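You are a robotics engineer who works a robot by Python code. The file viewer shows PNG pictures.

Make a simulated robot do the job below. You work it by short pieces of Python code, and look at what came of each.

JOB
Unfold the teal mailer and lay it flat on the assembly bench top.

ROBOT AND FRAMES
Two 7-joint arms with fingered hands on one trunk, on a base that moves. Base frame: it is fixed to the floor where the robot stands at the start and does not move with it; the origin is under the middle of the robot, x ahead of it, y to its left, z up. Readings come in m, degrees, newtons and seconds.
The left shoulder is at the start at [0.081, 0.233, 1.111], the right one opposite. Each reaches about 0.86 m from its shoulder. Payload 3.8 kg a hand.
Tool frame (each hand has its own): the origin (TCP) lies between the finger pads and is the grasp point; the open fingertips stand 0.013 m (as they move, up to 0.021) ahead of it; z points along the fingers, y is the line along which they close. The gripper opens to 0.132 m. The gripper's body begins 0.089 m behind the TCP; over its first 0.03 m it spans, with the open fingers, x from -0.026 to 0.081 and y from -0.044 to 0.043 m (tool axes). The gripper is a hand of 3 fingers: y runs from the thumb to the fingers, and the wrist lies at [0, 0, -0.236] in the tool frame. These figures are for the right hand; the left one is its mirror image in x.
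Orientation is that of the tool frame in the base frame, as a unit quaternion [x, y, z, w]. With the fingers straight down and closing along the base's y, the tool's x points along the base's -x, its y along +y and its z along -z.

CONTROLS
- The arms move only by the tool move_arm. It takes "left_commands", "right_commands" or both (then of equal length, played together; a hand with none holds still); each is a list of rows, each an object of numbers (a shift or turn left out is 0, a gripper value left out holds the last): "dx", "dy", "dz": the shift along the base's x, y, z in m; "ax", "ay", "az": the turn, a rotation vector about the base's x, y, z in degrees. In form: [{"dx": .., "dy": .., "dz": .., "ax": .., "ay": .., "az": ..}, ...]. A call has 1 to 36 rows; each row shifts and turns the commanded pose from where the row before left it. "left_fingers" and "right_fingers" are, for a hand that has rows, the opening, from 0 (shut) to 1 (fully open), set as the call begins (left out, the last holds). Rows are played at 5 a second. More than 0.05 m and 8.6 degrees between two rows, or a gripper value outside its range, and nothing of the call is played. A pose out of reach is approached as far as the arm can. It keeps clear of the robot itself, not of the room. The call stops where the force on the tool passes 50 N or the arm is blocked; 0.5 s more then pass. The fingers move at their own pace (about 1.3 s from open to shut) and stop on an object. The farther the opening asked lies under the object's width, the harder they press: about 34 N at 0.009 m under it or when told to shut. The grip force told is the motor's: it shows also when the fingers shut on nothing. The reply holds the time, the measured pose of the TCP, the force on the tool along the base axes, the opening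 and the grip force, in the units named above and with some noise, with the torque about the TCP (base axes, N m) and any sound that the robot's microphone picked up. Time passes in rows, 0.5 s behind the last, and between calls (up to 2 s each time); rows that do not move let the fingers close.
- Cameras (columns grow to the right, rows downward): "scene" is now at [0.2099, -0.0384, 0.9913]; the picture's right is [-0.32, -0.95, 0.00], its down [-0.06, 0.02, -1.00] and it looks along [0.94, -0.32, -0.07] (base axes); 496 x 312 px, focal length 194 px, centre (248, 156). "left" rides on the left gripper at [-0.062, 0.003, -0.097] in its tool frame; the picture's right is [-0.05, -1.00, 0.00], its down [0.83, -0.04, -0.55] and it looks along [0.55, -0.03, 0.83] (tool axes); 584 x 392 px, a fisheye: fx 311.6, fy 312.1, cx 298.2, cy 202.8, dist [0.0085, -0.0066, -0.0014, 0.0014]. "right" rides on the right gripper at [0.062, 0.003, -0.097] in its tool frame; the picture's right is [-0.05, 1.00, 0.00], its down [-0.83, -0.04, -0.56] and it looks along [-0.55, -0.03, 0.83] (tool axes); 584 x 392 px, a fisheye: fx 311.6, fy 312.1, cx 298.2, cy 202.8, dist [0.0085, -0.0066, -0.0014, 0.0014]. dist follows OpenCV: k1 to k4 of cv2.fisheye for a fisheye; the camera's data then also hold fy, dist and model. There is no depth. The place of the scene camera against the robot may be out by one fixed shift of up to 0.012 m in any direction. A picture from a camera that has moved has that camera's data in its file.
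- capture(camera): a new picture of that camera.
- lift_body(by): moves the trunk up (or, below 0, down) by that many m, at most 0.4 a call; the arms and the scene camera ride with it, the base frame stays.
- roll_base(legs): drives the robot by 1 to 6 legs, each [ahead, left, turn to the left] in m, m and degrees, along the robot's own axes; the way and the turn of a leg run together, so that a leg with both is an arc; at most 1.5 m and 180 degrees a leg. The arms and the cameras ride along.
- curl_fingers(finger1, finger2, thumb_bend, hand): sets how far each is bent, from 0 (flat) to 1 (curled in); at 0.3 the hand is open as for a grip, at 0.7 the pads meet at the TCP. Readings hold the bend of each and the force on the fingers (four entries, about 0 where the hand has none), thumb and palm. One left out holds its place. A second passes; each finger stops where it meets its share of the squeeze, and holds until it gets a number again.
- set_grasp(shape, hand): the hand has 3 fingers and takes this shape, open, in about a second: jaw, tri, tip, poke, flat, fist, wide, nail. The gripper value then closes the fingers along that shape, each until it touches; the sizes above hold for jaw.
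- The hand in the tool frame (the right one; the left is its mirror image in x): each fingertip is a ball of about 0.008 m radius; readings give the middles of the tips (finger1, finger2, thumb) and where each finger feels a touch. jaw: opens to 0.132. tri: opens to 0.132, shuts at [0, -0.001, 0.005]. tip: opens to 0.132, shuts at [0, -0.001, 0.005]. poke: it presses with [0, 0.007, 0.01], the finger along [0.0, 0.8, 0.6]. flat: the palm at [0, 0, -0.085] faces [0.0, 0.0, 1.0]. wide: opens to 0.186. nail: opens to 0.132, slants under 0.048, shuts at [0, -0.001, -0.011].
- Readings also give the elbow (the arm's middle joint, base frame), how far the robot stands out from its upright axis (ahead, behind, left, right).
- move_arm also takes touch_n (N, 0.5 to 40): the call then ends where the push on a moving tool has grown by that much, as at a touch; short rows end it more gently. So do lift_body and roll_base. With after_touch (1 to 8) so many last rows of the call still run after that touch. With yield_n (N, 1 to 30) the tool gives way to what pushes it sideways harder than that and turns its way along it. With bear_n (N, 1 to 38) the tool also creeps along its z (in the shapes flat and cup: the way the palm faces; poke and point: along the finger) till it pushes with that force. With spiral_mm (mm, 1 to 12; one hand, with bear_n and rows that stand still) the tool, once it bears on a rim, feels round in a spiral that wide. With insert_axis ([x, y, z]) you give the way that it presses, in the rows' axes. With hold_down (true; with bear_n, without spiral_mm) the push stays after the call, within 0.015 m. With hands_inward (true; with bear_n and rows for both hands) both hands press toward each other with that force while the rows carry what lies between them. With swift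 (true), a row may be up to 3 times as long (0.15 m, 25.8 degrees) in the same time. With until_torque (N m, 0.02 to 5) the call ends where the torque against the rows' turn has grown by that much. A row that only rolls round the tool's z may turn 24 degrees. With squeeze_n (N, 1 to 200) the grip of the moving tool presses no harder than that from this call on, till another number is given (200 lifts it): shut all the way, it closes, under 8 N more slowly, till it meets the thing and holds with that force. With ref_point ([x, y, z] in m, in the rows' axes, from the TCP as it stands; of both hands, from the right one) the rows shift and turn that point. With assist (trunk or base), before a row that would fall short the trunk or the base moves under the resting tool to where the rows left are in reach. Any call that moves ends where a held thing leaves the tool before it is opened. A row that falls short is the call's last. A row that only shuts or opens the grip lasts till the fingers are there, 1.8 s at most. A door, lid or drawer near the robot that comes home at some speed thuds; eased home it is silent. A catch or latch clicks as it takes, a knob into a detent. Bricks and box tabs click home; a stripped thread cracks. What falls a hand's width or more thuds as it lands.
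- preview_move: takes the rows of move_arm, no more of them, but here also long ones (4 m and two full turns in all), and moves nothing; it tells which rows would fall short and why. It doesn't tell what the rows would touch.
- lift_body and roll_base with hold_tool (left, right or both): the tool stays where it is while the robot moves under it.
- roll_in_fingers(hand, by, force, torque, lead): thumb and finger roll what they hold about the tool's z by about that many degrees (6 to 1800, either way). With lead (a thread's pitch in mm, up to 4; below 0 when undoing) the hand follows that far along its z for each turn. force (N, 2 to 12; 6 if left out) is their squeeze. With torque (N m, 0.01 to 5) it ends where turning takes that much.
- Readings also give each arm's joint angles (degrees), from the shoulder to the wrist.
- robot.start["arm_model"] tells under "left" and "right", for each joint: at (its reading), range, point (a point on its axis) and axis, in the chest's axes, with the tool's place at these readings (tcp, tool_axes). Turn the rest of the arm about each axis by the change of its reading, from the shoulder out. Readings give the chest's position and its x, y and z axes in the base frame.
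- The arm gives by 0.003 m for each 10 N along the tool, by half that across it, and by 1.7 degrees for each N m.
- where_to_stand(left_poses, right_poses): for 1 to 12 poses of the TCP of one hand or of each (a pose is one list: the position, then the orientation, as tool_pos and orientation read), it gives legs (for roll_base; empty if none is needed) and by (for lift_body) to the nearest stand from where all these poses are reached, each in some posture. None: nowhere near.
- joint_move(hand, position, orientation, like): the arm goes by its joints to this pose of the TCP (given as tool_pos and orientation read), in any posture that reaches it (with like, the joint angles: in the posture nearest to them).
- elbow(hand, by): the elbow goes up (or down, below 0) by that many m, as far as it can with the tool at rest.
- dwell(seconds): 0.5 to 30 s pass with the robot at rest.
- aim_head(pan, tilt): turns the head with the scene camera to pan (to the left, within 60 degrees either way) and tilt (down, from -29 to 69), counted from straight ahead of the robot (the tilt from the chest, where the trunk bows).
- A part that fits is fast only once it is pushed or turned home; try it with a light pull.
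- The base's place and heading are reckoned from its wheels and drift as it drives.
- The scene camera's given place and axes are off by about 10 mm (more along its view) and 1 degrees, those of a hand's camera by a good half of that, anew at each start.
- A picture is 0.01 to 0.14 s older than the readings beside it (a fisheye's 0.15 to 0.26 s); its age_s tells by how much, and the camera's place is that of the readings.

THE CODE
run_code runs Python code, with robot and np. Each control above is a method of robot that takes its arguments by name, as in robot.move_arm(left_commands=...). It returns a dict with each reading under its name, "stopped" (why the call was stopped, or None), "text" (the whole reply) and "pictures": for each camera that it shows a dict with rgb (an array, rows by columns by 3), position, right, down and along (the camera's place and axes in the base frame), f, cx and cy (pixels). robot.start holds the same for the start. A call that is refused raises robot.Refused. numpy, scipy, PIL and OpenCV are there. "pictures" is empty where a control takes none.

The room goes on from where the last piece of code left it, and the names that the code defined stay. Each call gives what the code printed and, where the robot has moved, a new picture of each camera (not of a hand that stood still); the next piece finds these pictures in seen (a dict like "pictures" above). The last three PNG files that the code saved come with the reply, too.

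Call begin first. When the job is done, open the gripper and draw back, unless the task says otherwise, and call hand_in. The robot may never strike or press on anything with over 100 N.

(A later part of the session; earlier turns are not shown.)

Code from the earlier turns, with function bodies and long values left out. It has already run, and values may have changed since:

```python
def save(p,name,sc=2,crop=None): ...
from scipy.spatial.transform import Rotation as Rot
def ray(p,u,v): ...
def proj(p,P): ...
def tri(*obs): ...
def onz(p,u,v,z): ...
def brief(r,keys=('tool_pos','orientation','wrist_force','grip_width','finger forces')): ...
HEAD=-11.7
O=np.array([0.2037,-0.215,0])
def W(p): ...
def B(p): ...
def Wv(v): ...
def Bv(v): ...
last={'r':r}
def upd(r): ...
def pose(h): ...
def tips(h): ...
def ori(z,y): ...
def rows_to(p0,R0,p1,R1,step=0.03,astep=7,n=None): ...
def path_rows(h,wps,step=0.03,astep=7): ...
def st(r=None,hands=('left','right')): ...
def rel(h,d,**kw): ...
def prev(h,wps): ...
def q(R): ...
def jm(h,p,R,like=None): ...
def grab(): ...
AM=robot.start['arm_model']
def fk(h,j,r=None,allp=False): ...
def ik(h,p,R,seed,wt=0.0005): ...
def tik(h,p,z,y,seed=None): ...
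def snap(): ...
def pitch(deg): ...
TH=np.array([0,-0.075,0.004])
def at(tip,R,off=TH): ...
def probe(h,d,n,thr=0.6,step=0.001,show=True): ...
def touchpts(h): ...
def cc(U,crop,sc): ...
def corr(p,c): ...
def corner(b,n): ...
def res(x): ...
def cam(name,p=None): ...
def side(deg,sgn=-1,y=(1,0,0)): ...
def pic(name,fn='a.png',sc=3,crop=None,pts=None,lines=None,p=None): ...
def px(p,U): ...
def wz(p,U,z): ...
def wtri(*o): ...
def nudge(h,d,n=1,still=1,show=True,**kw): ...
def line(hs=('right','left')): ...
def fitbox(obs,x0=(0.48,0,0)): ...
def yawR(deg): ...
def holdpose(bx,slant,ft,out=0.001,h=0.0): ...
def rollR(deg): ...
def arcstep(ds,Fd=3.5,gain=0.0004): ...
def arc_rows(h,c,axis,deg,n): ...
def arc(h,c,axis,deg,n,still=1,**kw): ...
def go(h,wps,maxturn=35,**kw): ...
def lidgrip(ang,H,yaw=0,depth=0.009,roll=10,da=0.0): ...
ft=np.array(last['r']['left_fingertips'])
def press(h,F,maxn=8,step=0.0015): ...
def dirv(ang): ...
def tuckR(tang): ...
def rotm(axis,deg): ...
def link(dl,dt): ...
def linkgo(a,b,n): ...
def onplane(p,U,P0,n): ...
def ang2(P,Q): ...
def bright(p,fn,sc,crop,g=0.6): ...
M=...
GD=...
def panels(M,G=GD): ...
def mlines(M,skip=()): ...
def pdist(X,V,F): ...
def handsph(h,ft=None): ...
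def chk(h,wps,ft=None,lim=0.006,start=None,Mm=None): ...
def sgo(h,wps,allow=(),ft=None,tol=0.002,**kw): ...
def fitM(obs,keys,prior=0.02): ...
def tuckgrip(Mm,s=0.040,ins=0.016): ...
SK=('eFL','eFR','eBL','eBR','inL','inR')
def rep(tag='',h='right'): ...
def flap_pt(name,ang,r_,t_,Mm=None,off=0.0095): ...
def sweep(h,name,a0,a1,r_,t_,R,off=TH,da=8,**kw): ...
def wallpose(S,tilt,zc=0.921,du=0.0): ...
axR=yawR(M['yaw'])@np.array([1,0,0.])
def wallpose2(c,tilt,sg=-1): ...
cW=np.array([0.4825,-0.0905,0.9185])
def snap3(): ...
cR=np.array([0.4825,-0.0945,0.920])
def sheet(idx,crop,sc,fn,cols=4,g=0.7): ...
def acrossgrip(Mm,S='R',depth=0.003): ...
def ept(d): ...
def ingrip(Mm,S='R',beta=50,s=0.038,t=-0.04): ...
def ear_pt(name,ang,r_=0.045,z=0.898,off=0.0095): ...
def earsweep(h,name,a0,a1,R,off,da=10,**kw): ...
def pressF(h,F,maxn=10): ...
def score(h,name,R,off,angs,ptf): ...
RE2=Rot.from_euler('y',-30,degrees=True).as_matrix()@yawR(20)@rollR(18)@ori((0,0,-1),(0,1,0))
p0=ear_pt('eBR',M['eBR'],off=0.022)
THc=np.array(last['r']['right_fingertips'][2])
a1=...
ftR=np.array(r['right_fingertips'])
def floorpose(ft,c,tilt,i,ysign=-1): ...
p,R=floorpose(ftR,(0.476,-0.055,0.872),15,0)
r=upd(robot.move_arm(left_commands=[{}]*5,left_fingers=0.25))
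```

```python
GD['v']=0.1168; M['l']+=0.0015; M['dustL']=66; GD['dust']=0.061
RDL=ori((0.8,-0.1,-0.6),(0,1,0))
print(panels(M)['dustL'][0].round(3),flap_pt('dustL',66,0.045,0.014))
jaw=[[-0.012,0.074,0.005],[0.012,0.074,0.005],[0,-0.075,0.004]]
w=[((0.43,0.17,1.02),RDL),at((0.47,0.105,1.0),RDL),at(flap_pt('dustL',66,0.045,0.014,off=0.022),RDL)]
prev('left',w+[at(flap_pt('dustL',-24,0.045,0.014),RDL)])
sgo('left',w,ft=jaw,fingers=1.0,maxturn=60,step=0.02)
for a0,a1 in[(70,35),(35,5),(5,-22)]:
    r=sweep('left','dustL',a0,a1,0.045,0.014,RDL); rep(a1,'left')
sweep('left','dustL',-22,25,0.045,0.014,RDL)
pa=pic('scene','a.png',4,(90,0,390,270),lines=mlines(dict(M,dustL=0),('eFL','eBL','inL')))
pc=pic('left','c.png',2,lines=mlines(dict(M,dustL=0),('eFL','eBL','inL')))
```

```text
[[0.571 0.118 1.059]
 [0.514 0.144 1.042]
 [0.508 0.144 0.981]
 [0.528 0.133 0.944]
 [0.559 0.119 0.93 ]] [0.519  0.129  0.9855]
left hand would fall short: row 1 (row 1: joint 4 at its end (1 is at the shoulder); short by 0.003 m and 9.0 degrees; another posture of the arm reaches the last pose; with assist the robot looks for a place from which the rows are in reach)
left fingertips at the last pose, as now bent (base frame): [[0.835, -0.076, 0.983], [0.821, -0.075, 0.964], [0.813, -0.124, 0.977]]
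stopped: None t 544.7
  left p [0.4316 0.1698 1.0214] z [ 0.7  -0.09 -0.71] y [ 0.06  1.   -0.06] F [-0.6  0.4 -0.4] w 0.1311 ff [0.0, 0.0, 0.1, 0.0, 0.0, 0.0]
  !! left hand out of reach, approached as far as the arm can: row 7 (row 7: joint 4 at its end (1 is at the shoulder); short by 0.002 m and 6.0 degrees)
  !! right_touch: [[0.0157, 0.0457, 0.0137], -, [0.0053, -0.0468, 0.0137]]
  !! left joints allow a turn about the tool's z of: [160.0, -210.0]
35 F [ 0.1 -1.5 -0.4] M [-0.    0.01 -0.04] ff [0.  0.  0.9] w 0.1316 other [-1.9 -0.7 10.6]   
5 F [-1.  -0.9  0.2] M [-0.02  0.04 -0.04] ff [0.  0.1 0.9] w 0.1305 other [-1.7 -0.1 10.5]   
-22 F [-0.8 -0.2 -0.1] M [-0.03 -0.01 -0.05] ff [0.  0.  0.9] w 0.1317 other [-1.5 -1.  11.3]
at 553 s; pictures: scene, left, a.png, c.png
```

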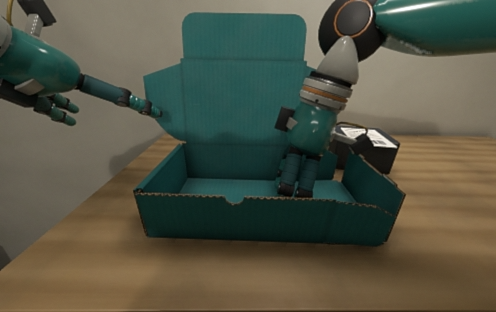

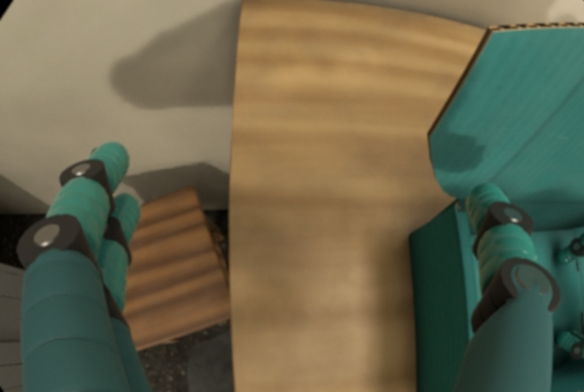

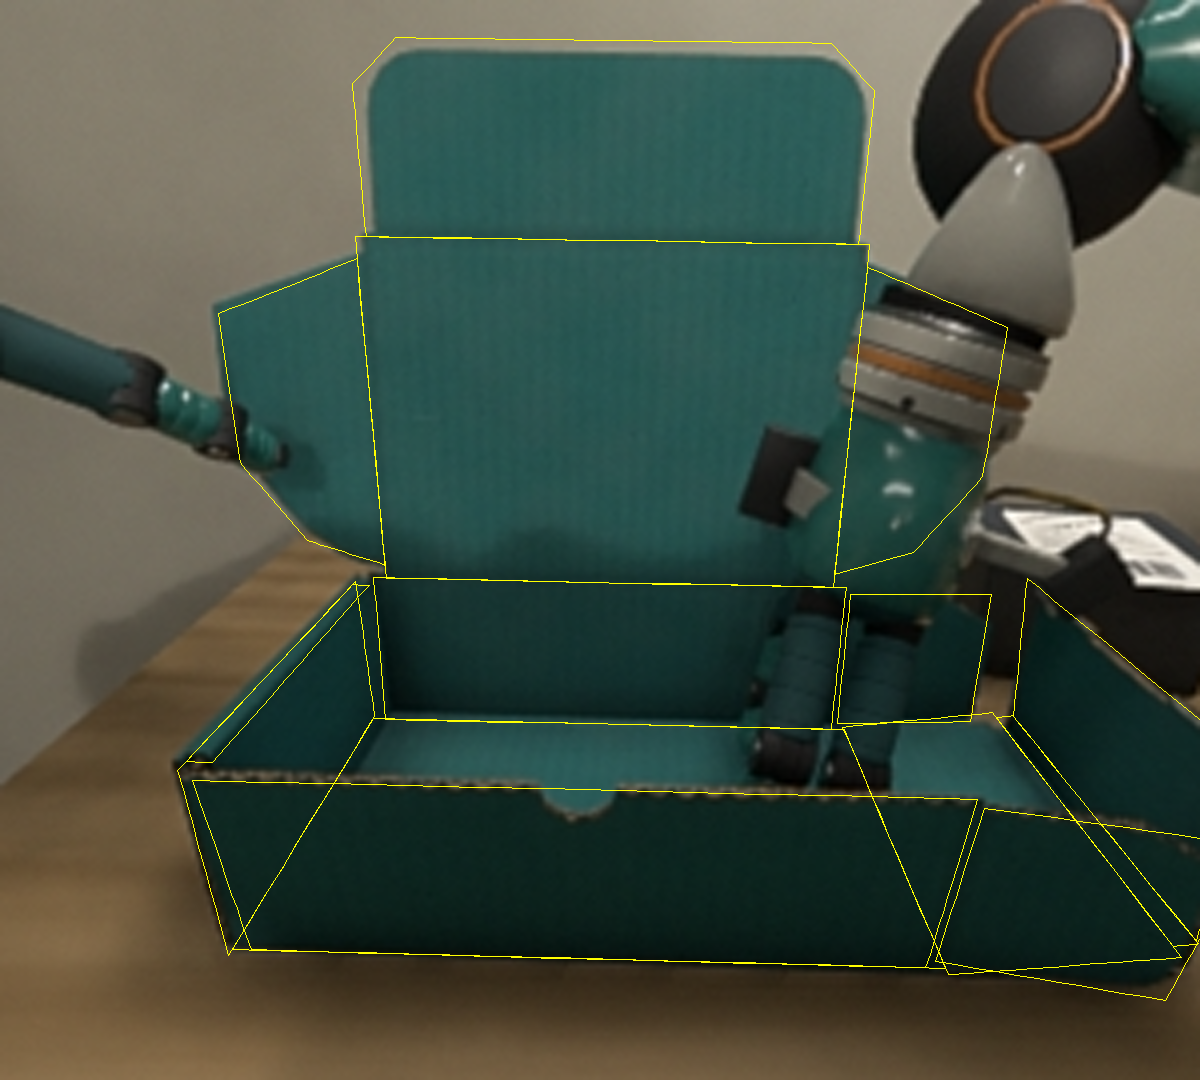

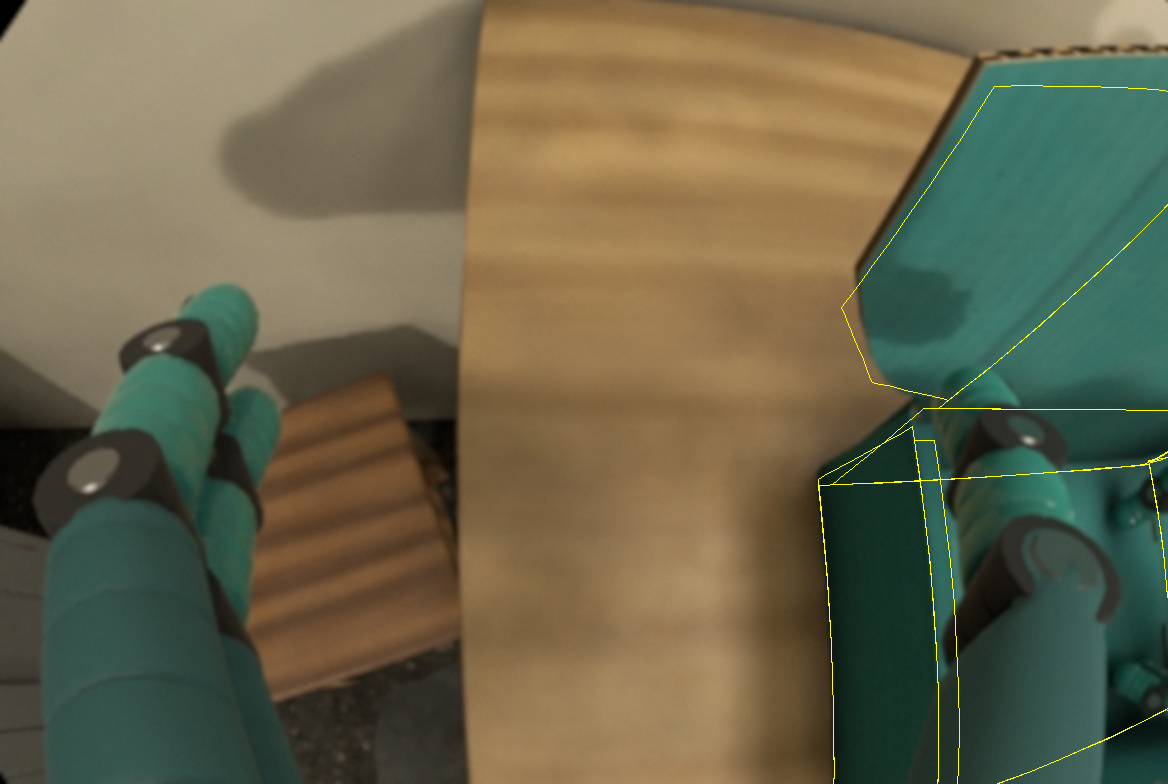

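```python
_go2=go
def go(h,wps,soft=False,**kw):
    r=_go2(h,wps,**kw)
    if not soft and (('out of reach' in r['text']) or (r['stopped'] and 'touch_n' not in kw)):
        st(r,(h,)); raise RuntimeError('move fell short or stopped')
    return r
M['dustL']=3
fitM([(pa,'lid',1,(865,246)),(pa,'lid',2,(364,236)),(pa,'dustL',1,(213,304)),(pa,'tuck',(2,3),(620,54)),(pa,'lid',(0,3),(600,578)),
(pc,'dustL',1,(978,56)),(pc,'dustL',(1,2),(880,225)),(pc,'lid',(2,3),(1120,205)),(pc,'lid',(2,3),(1020,315))],['lid','dustL','back','tuck'],prior=0.1)
print(wtri((pa,(213,304)),(pc,(978,56))),panels(M)['dustL'][0][:2])
```

```text
{'lid': 1.7614, 'dustL': 2.5772, 'back': 80.0623, 'tuck': 1.9782} res [-0.7  0.8  0.2  1.3  3.5  2.8  0.1  0.7 -1.4  1.6  0.2  0.3  0.1]
(array([0.5728, 0.1828, 1.0404]), [0.0006, 0.0006]) [[0.5816 0.1183 1.0578]
 [0.5768 0.1793 1.0364]]
at 553 s; pictures: none, as the robot has not moved
```

```python
import inspect
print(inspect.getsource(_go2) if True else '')
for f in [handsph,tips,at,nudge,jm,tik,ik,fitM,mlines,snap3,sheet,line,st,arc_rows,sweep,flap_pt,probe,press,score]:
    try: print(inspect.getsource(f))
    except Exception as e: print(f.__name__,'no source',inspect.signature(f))
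print(SK, TH)
pic('scene','a.png',sc=3,lines=mlines(M,SK)); pic('left','b.png',sc=2,lines=mlines(M,SK)); pic('right','c.png',sc=2,lines=mlines(M,SK))
print(pose('left'),pose('right')); print(last['r']['text'])
```

```text
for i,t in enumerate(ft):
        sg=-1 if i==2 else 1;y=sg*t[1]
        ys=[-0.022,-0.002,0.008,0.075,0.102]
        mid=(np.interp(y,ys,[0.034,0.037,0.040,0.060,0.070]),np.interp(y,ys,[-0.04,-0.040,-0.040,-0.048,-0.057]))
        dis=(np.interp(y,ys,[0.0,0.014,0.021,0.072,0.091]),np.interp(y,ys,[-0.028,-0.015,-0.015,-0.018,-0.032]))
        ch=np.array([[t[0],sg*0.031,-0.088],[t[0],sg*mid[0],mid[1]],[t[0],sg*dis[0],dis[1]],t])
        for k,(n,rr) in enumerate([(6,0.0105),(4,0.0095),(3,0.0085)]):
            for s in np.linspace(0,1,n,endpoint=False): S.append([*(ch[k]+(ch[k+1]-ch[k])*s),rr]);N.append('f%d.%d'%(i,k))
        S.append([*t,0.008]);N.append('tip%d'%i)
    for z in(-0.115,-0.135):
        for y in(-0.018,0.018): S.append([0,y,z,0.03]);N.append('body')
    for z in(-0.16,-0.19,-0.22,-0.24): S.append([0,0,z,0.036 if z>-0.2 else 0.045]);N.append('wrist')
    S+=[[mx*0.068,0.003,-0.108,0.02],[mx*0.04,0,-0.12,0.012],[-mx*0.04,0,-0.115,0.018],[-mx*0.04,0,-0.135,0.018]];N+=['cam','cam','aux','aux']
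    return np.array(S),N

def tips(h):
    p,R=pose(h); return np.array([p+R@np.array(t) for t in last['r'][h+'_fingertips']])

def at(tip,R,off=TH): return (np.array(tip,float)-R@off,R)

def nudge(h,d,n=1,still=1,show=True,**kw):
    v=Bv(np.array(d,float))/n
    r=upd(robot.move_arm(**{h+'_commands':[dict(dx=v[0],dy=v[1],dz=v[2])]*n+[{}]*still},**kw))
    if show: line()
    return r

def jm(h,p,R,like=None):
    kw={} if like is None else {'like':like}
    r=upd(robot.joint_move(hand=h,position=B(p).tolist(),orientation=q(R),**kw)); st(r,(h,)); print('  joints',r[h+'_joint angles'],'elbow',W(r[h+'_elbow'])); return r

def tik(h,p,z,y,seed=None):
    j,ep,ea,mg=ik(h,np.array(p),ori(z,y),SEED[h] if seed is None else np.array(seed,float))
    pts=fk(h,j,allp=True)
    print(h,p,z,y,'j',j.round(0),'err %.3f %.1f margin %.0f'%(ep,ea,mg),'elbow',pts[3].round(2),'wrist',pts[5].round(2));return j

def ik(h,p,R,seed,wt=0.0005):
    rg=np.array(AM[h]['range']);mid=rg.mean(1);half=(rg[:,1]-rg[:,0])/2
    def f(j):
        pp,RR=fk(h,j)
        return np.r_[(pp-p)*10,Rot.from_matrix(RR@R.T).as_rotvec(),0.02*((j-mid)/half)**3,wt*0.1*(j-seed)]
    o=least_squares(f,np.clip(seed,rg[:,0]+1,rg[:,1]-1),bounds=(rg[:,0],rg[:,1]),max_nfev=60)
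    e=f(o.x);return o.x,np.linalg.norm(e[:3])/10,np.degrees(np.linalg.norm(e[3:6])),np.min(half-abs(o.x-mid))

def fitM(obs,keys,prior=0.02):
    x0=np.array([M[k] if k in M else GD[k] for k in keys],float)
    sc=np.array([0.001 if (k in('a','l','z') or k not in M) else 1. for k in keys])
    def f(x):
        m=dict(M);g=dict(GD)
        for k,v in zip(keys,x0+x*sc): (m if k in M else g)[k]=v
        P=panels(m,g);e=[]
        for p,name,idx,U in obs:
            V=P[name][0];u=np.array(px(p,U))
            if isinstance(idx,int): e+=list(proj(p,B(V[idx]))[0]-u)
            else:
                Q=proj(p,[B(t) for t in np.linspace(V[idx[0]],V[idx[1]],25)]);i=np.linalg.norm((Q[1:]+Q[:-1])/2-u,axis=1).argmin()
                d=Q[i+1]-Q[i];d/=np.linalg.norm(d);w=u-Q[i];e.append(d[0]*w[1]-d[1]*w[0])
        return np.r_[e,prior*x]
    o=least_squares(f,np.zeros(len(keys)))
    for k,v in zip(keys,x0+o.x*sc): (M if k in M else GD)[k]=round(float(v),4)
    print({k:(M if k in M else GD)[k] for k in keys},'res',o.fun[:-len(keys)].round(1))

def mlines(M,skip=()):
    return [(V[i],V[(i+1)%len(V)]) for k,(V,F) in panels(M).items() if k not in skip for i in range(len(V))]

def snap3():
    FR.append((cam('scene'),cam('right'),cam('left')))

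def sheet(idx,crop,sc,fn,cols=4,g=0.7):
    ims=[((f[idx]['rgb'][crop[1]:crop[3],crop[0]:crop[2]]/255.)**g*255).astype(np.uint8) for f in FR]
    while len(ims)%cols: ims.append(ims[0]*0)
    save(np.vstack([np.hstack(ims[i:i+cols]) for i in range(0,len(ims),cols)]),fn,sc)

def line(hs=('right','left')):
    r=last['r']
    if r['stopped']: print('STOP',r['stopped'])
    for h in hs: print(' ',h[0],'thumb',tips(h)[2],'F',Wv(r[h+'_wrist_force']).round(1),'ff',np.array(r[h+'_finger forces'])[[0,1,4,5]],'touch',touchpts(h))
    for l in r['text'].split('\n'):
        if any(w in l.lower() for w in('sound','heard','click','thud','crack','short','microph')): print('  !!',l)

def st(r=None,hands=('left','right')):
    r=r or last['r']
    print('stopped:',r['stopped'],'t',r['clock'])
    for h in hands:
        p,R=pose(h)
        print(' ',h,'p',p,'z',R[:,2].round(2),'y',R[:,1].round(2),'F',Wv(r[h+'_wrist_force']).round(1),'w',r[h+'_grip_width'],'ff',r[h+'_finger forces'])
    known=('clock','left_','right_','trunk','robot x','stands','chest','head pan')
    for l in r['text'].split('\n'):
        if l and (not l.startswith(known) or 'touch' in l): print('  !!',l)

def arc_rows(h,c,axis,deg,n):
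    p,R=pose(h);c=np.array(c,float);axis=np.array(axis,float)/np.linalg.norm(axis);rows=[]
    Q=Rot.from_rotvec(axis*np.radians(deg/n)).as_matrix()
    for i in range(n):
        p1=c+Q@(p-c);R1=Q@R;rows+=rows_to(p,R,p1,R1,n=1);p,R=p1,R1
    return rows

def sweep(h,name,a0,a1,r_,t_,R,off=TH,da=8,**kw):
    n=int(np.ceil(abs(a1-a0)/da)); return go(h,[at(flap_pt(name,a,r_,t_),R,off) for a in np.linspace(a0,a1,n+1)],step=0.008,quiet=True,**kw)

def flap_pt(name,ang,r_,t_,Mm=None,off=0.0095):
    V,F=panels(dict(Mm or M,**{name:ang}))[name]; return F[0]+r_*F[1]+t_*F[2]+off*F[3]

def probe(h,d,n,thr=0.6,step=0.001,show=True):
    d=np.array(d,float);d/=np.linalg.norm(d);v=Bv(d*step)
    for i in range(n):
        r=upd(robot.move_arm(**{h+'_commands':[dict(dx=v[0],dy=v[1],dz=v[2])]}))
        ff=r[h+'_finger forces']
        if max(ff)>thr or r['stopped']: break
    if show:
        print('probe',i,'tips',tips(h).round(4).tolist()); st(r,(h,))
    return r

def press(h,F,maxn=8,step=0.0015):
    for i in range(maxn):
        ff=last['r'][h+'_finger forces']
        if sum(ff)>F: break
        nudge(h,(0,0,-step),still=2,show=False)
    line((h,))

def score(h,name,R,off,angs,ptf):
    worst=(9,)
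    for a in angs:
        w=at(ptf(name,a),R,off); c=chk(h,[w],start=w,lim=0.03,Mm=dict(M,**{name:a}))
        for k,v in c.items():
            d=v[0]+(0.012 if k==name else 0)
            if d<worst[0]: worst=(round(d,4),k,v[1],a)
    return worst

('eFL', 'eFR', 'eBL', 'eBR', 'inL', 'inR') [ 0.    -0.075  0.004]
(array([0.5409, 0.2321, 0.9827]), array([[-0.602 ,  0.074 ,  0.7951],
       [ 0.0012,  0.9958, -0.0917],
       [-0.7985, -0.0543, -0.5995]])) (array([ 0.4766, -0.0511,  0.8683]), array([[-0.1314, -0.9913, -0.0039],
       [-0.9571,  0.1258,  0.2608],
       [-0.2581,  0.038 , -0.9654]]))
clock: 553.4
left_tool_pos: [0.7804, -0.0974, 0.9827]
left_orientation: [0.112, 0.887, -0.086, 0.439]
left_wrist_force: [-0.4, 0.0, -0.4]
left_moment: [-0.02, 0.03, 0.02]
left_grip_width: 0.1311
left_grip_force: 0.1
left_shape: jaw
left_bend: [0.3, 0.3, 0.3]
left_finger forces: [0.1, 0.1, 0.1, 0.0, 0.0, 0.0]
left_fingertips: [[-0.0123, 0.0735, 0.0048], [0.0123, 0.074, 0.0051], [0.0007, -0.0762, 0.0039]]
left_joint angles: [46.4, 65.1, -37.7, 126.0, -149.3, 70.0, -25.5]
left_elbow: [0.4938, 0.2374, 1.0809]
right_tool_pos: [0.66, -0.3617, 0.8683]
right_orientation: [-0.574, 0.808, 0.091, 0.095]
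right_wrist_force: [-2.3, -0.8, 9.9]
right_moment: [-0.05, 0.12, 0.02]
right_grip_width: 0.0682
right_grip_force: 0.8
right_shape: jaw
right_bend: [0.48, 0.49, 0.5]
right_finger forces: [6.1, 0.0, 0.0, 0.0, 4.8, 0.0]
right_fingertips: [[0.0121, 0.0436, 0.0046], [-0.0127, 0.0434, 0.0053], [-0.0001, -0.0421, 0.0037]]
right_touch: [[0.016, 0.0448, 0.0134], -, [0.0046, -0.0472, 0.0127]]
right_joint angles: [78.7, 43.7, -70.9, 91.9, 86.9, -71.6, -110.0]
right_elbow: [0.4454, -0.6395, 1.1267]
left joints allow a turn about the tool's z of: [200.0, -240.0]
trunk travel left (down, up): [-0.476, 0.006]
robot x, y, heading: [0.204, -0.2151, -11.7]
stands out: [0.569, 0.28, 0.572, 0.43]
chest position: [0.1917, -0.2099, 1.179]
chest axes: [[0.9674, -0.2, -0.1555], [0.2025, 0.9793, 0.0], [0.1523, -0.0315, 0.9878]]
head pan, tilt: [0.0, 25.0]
at 553 s; pictures: a.png, b.png, c.png
```

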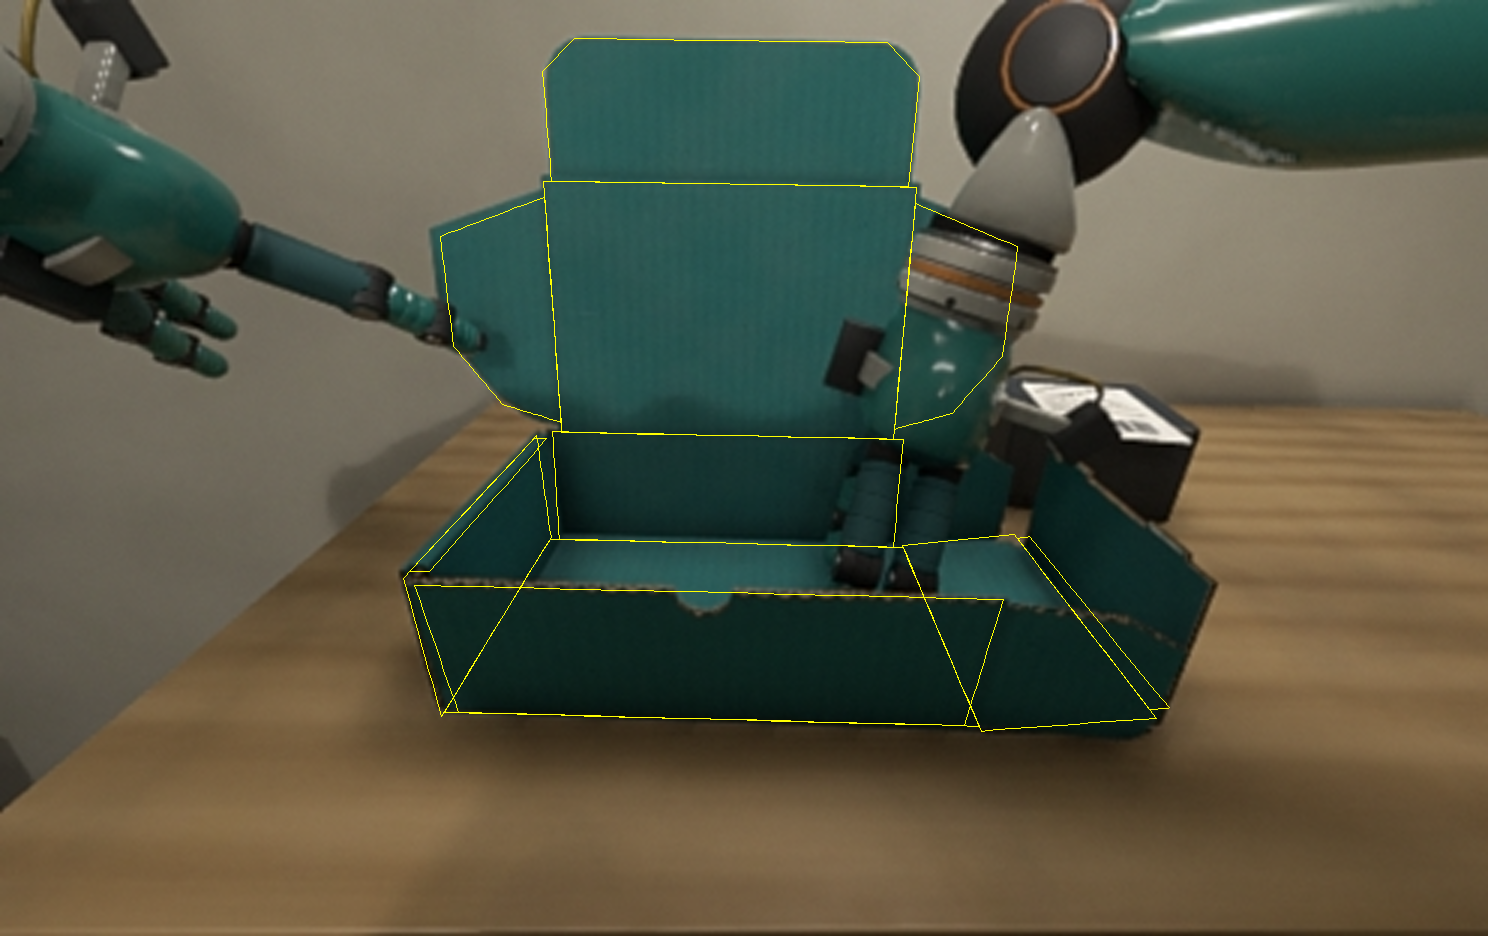

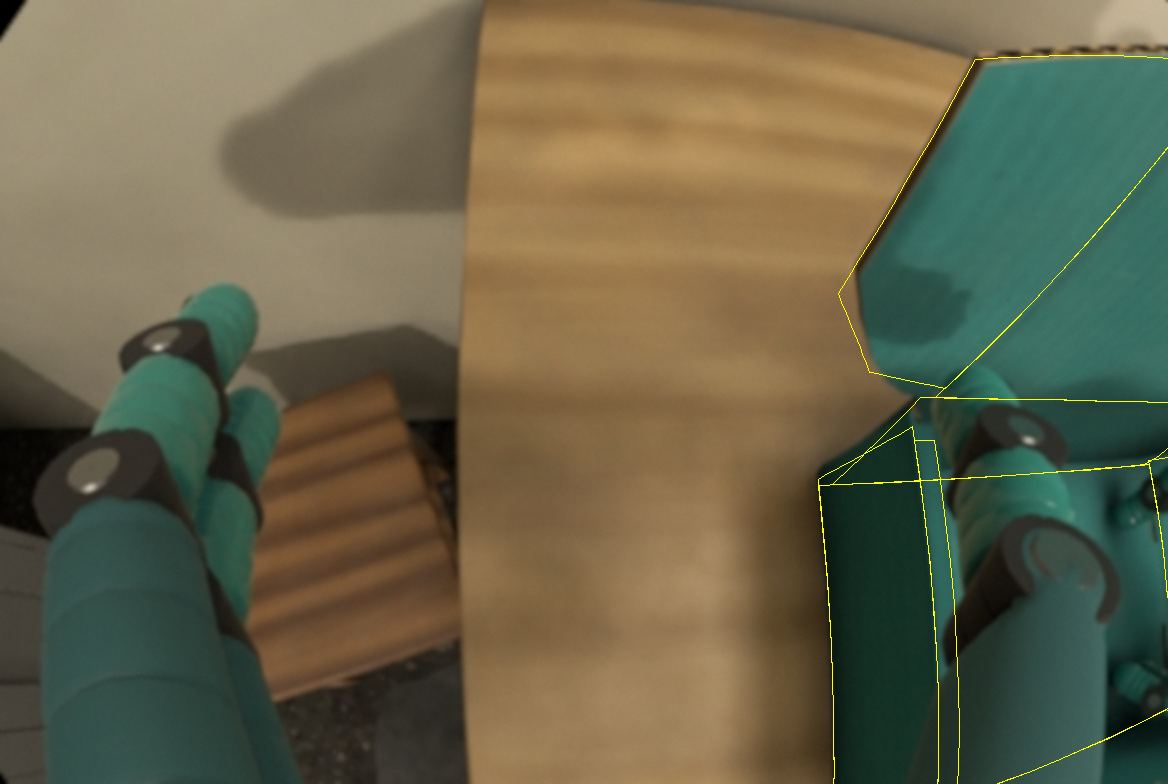

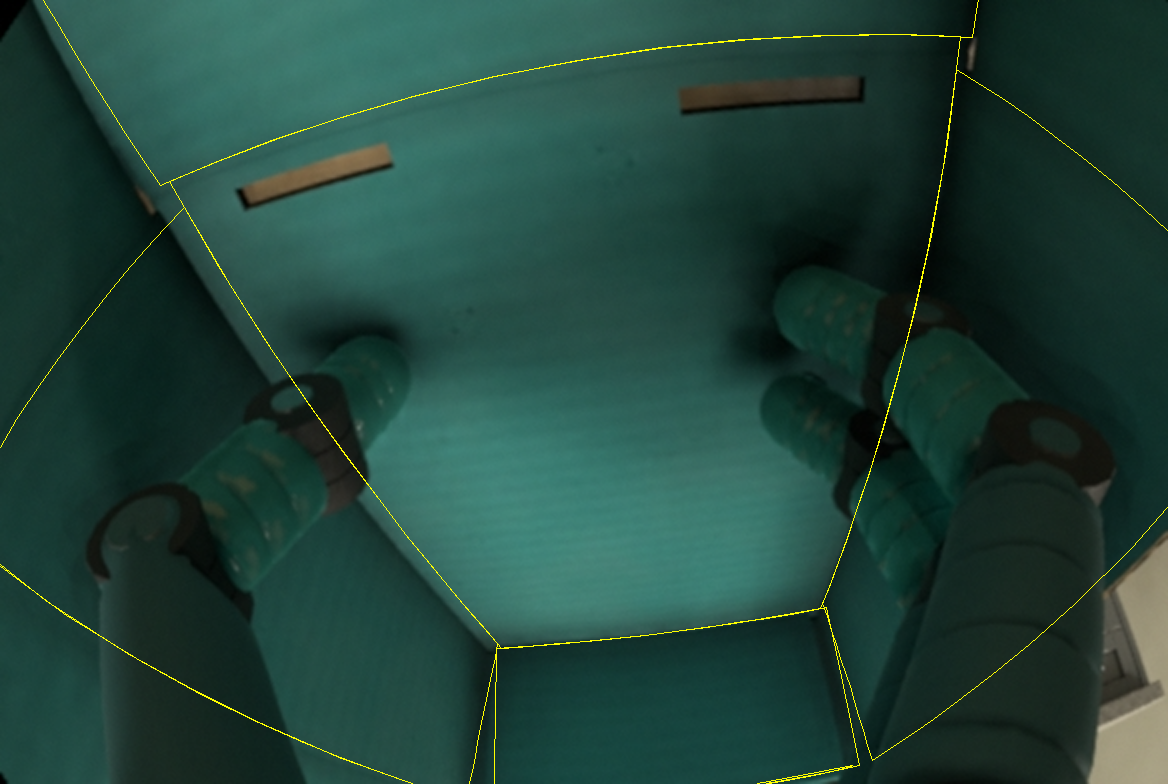

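```python
Y=yawR(M['yaw'])
cL=np.array([M['a'],M['l'],0])+Y@np.array([0,GD['v']-0.0033,0.9185]);print(cL)
pW,RW=wallpose2(cL,-10,sg=1);print(pW,RW.round(2))
R0=pose('left')[1]
Rm1=ori((0.3,-0.1,-1),(0,1,0)); Rm2=ori((0.1,-0.1,-1),(-1,0,0))
wps=[((0.50,0.25,1.0),R0),((0.49,0.24,1.0),Rm1),((0.47,0.22,1.0),Rm2),((0.476,0.17,1.0),RW),(pW+np.array([0,0,0.05]),RW),(pW,RW)]
prev('left',wps)
ft=[[-0.012,0.02,0.005],[0.012,0.02,0.005],[0,-0.02,0.004]]
print(chk('left',wps,ft=ft,lim=0.02))
for t in(-10,10,30,50):
    p,R=wallpose2(cL,t,sg=1); tik('left',p.round(3),R[:,2].round(2),R[:,1].round(2),seed=[60,60,-50,100,-100,70,130])
print(AM['left']['range'])
```

```text
[0.4779 0.1291 0.9185]
[0.4778 0.1283 0.9229] [[ 1.   -0.02  0.  ]
 [-0.02 -0.98  0.17]
 [ 0.   -0.17 -0.98]]
Traceback (most recent call last):
  File "code95", line 7, in <module>
    prev('left',wps)
    ~~~~^^^^^^^^^^^^
  File "code6", line 52, in prev
    print(robot.preview_move(**{h+'_commands':rows})['text'])
          ~~~~~~~~~~~~~~~~~~^^^^^^^^^^^^^^^^^^^^^^^^
Refused: -2.010919797428941 is not a number from -1.5 to 1.5
at 553 s; pictures: none, as the robot has not moved
```

```python
print(HEAD,O)
RW=Rot.from_euler('z',HEAD if abs(HEAD)>1 else np.degrees(HEAD),degrees=True).as_matrix()
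print(pose('left'),pose('right'))
assert np.allclose(pose('left')[0],[0.5409,0.2321,0.9827],atol=2e-4) and np.allclose(pose('right')[0],[0.4766,-0.0511,0.8683],atol=2e-4)
RW_SAVE=RW.copy()
pWL,RWL=wallpose2(cL,-10,sg=1)
R0=pose('left')[1]
Rm1=ori((0.3,-0.1,-1),(0,1,0)); Rm2=ori((0.1,-0.1,-1),(-1,0,0))
wps=[((0.51,0.25,1.0),R0),((0.49,0.24,1.0),Rm1),((0.47,0.22,1.0),Rm2),((0.476,0.17,1.0),RWL),(pWL+np.array([0,0,0.05]),RWL),(pWL,RWL)]
prev('left',wps)
ft=[[-0.012,0.02,0.005],[0.012,0.02,0.005],[0,-0.02,0.004]]
print(chk('left',wps,ft=ft,lim=0.02))
for t in(-10,10,30,50):
    p,R=wallpose2(cL,t,sg=1); tik('left',p.round(3),R[:,2].round(2),R[:,1].round(2),seed=[60,60,-50,100,-100,70,130])
print(AM['left']['range'])
```

```text
-11.7 [ 0.2037 -0.215   0.    ]
(array([0.5409, 0.2321, 0.9827]), array([[-0.602 ,  0.074 ,  0.7951],
       [ 0.0012,  0.9958, -0.0917],
       [-0.7985, -0.0543, -0.5995]])) (array([ 0.4766, -0.0511,  0.8683]), array([[-0.1314, -0.9913, -0.0039],
       [-0.9571,  0.1258,  0.2608],
       [-0.2581,  0.038 , -0.9654]]))
every row is in reach
left fingertips at the last pose, as now bent (base frame): [[0.669, -0.254, 0.906], [0.693, -0.26, 0.906], [0.713, -0.113, 0.933]]
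{'eBL': (0.0097, 'tip1', 'wp5 1.00'), 'spL': (0.0059, 'tip0', 'wp5 0.75'), 'inL': (0.0056, 'tip1', 'wp5 0.88'), 'eFL': (0.0096, 'tip0', 'wp5 0.75'), 'sideL': (0.0068, 'tip2', 'wp5 1.00')}
left [0.478 0.128 0.923] [ 0.    0.17 -0.98] [-0.02 -0.98 -0.17] j [ 107.   44. -101.   92.  -80.   76.  155.] err 0.000 0.0 margin 17 elbow [0.33 0.33 1.26] wrist [0.48 0.09 1.16]
left [0.478 0.13  0.923] [-0.   -0.17 -0.98] [-0.02 -0.98  0.17] j [ 96.  56. -90.  97. -78.  66. 146.] err 0.000 0.0 margin 26 elbow [0.31 0.4  1.23] wrist [0.48 0.17 1.16]
left [0.478 0.131 0.922] [-0.01 -0.5  -0.87] [-0.01 -0.87  0.5 ] j [ 85.  64. -82.  97. -65.  55. 130.] err 0.000 0.0 margin 42 elbow [0.27 0.45 1.2 ] wrist [0.48 0.25 1.13]
left [0.478 0.133 0.921] [-0.01 -0.77 -0.64] [-0.01 -0.64  0.77] j [ 68.  66. -68.  92. -48.  51. 107.] err 0.000 0.0 margin 52 elbow [0.24 0.48 1.14] wrist [0.48 0.31 1.07]
[[-66.0, 170.0], [-23.0, 147.0], [-147.0, 147.0], [2.0, 144.0], [-164.0, 164.0], [-115.0, 115.0], [-172.0, 172.0]]
at 553 s; pictures: scene
```

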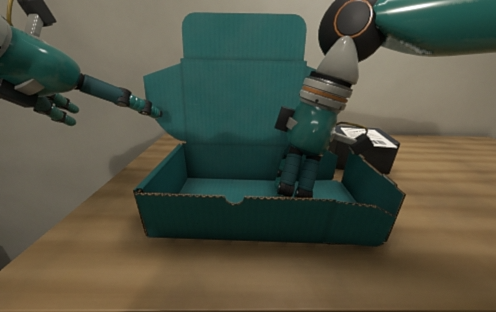

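```python
sgo('left',[((0.51,0.25,1.0),R0)],quiet=True)
sgo('left',[((0.49,0.24,1.0),Rm1)],fingers=0.25,quiet=True,ft=ft)
sgo('left',[((0.47,0.22,1.0),Rm2)],quiet=True,maxturn=100)
sgo('left',[((0.476,0.17,1.0),RWL)],quiet=True,maxturn=100)
sgo('left',[(pWL+np.array([0,0,0.03]),RWL)])
print(last['r']['left_joint angles'],tips('left'))
pic('scene','a.png',sc=3,lines=mlines(M,SK)); pic('left','b.png',sc=2,lines=mlines(M,SK[:4]),pts=[cL])
```

```text
Traceback (most recent call last):
  File "code98", line 2, in <module>
    sgo('left',[((0.49,0.24,1.0),Rm1)],fingers=0.25,quiet=True,ft=ft)
    ~~~^^^^^^^^^^^^^^^^^^^^^^^^^^^^^^^^^^^^^^^^^^^^^^^^^^^^^^^^^^^^^^
  File "code49", line 75, in sgo
    return go(h,wps,**kw)
  File "code92", line 4, in go
    r=_go2(h,wps,**kw)
  File "code36", line 8, in go
    assert a<=maxturn,f'turn of {a:.0f} deg'
           ^^^^^^^^^^
AssertionError: turn of 36 deg
at 554 s; pictures: scene, left
```

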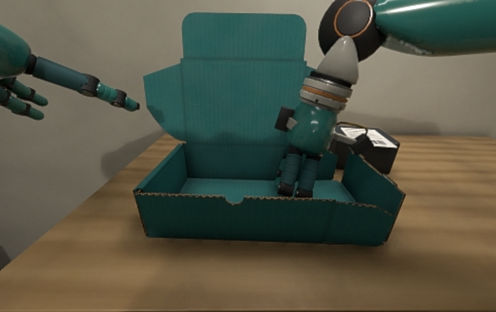

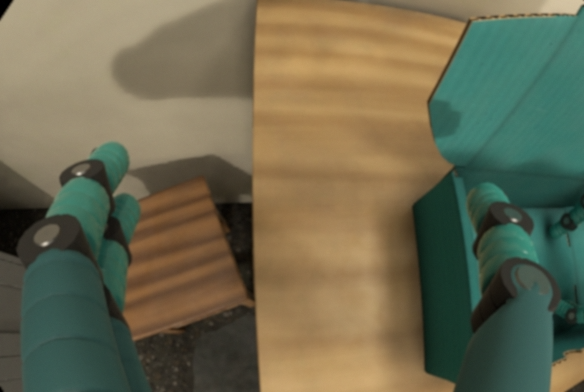

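```python
sgo('left',[((0.49,0.24,1.0),Rm1)],fingers=0.25,quiet=True,maxturn=50)
sgo('left',[((0.47,0.22,1.0),Rm2)],quiet=True,maxturn=100)
sgo('left',[((0.476,0.17,1.0),RWL)],quiet=True,maxturn=100)
sgo('left',[(pWL+np.array([0,0,0.03]),RWL)])
print(last['r']['left_joint angles'],tips('left'))
pic('scene','a.png',sc=3,lines=mlines(M,SK)); pic('left','b.png',sc=2,lines=mlines(M,SK[:4]),pts=[cL])
```

```text
stopped: None t 563.4
  left p [0.4778 0.1296 0.9527] z [ 0.    0.17 -0.99] y [-0.02 -0.99 -0.17] F [-0.4 -0.1 -0.8] w 0.0334 ff [0.0, 0.0, 0.1, 0.0, 0.0, 0.1]
  !! right_touch: [[0.0156, 0.0451, 0.014], -, [0.0046, -0.0472, 0.0138]]
  !! left joints allow a turn about the tool's z of: [320.0, -20.0]
[89.7, 44.1, -71.6, 92.4, -94.5, 98.0, 155.0] [[0.465  0.1071 0.944 ]
 [0.489  0.1072 0.9438]
 [0.4786 0.1553 0.9523]]
at 563 s; pictures: scene, left, a.png, b.png
```

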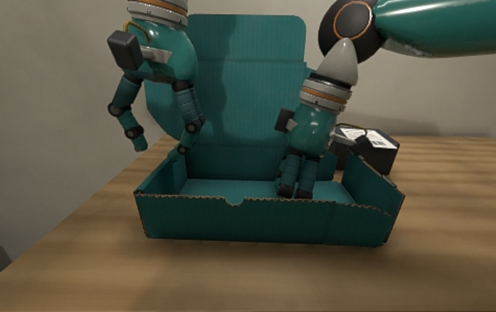

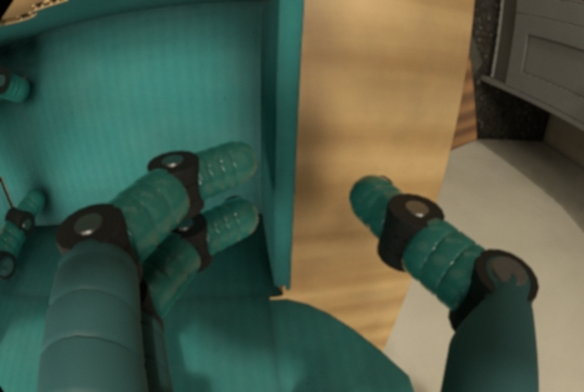

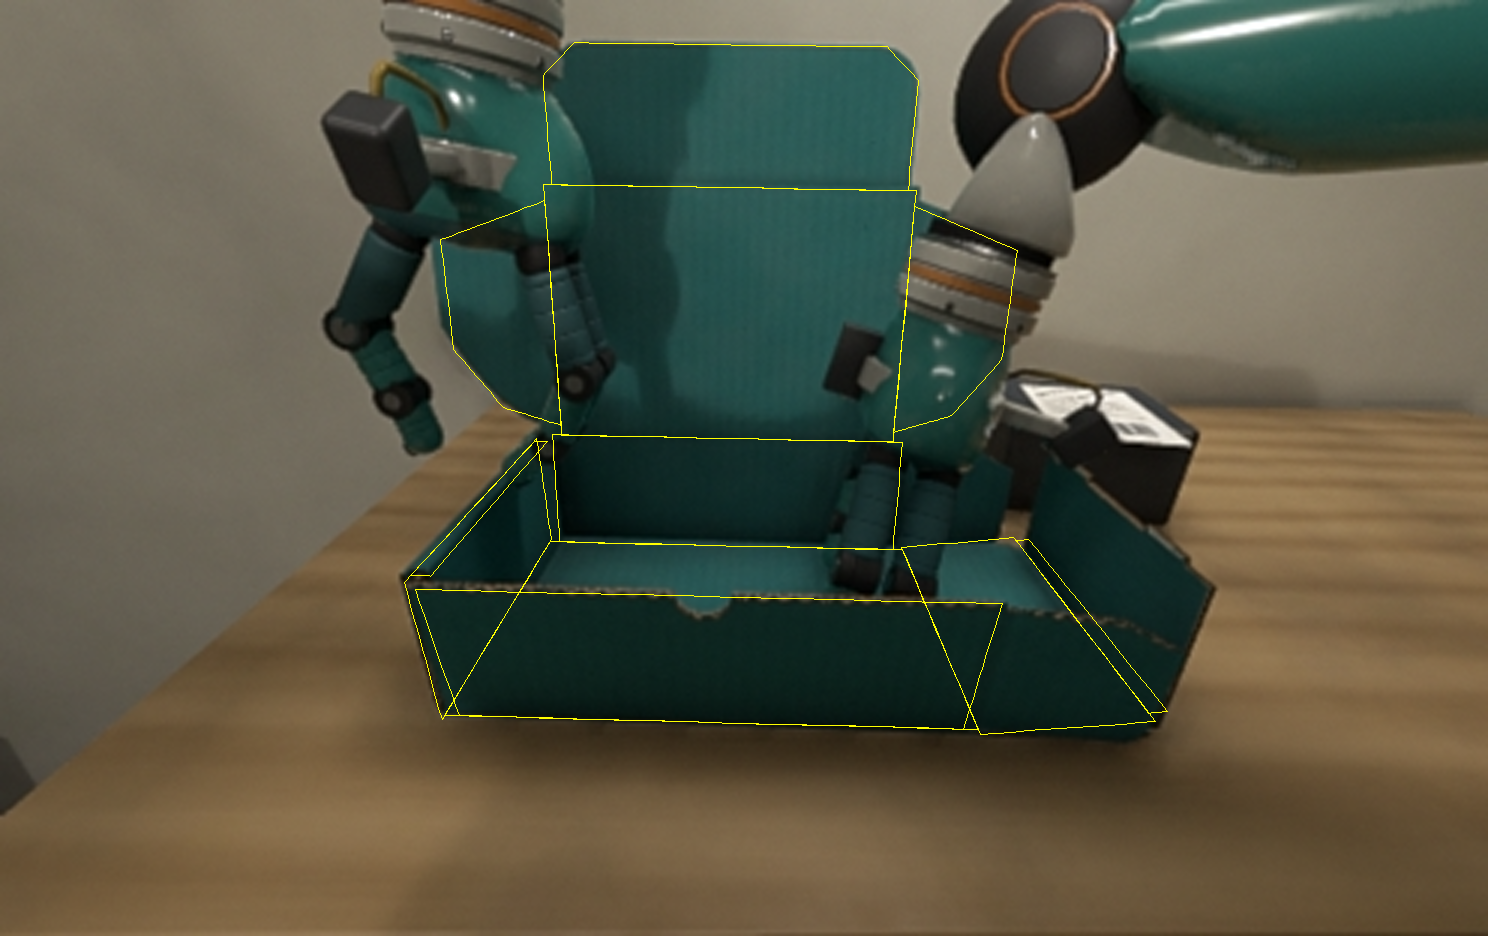

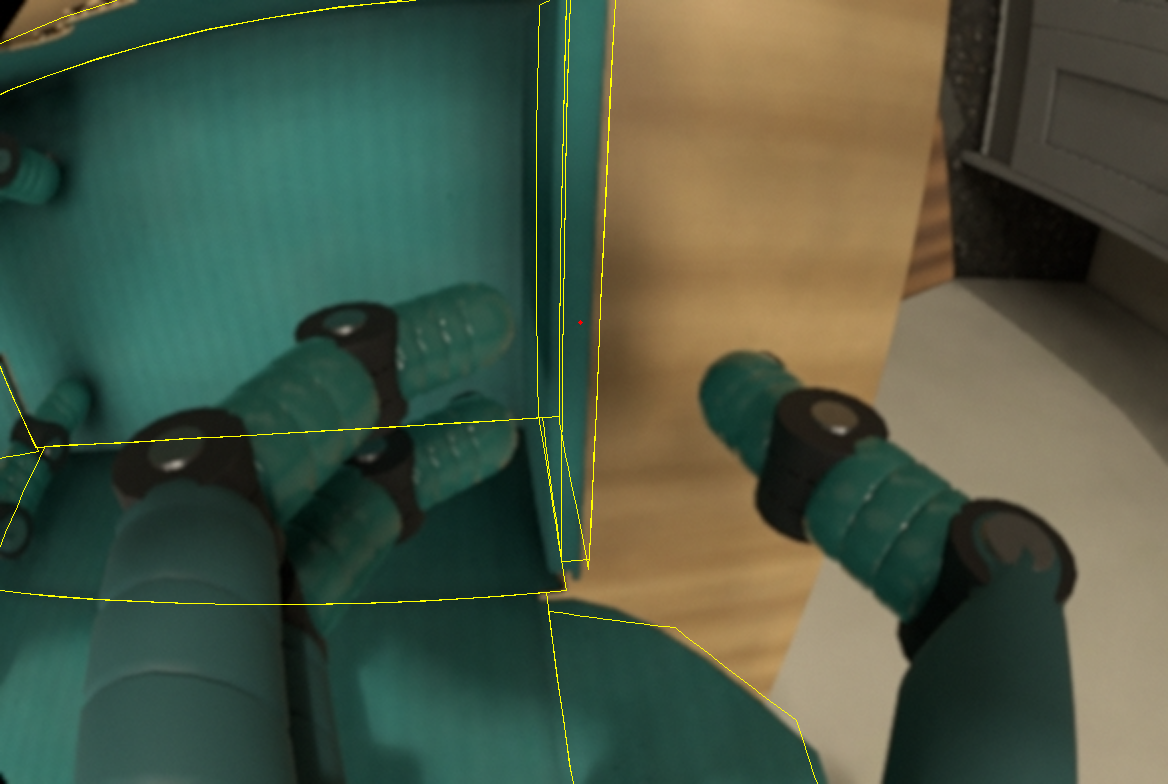

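```python
print(cW,cR,axR)
cL=np.array([0.4779,0.128,0.9185]); pWL,RWL=wallpose2(cL,-10,sg=1)
go('left',[(pWL,RWL)],step=0.008,quiet=True)
pressF('right',11)
r=upd(robot.move_arm(left_commands=[{}]*3,left_fingers=0,squeeze_n=5)); r=upd(robot.dwell(seconds=1)); rep('pinch','left'); print(tips('left'),touchpts('left'))
pic('scene','a.png',sc=3,lines=mlines(M,SK)); pic('left','b.png',sc=2,lines=mlines(M,SK[:4]),pts=[cL])
```

```text
[ 0.4825 -0.0905  0.9185] [ 0.4825 -0.0945  0.92  ] [0.9985 0.0554 0.    ]
right press 11.2 [[0.4303, -0.0574, 0.8516], None, [0.523, -0.0586, 0.8526]]
pinch F [-0.3 -1.1  0.2] M [-0.04  0.    0.02] ff [3.2 2.  4.2] w 0.0077 other [-0.4 -0.3 10.4]   
[[0.4662 0.1173 0.9143]
 [0.49   0.1159 0.9153]
 [0.4781 0.1403 0.9202]] [[0.4664, 0.1223, 0.915], [0.4899, 0.1226, 0.9152], [0.4778, 0.1334, 0.9194]]
at 568 s; pictures: scene, left, a.png, b.png
```

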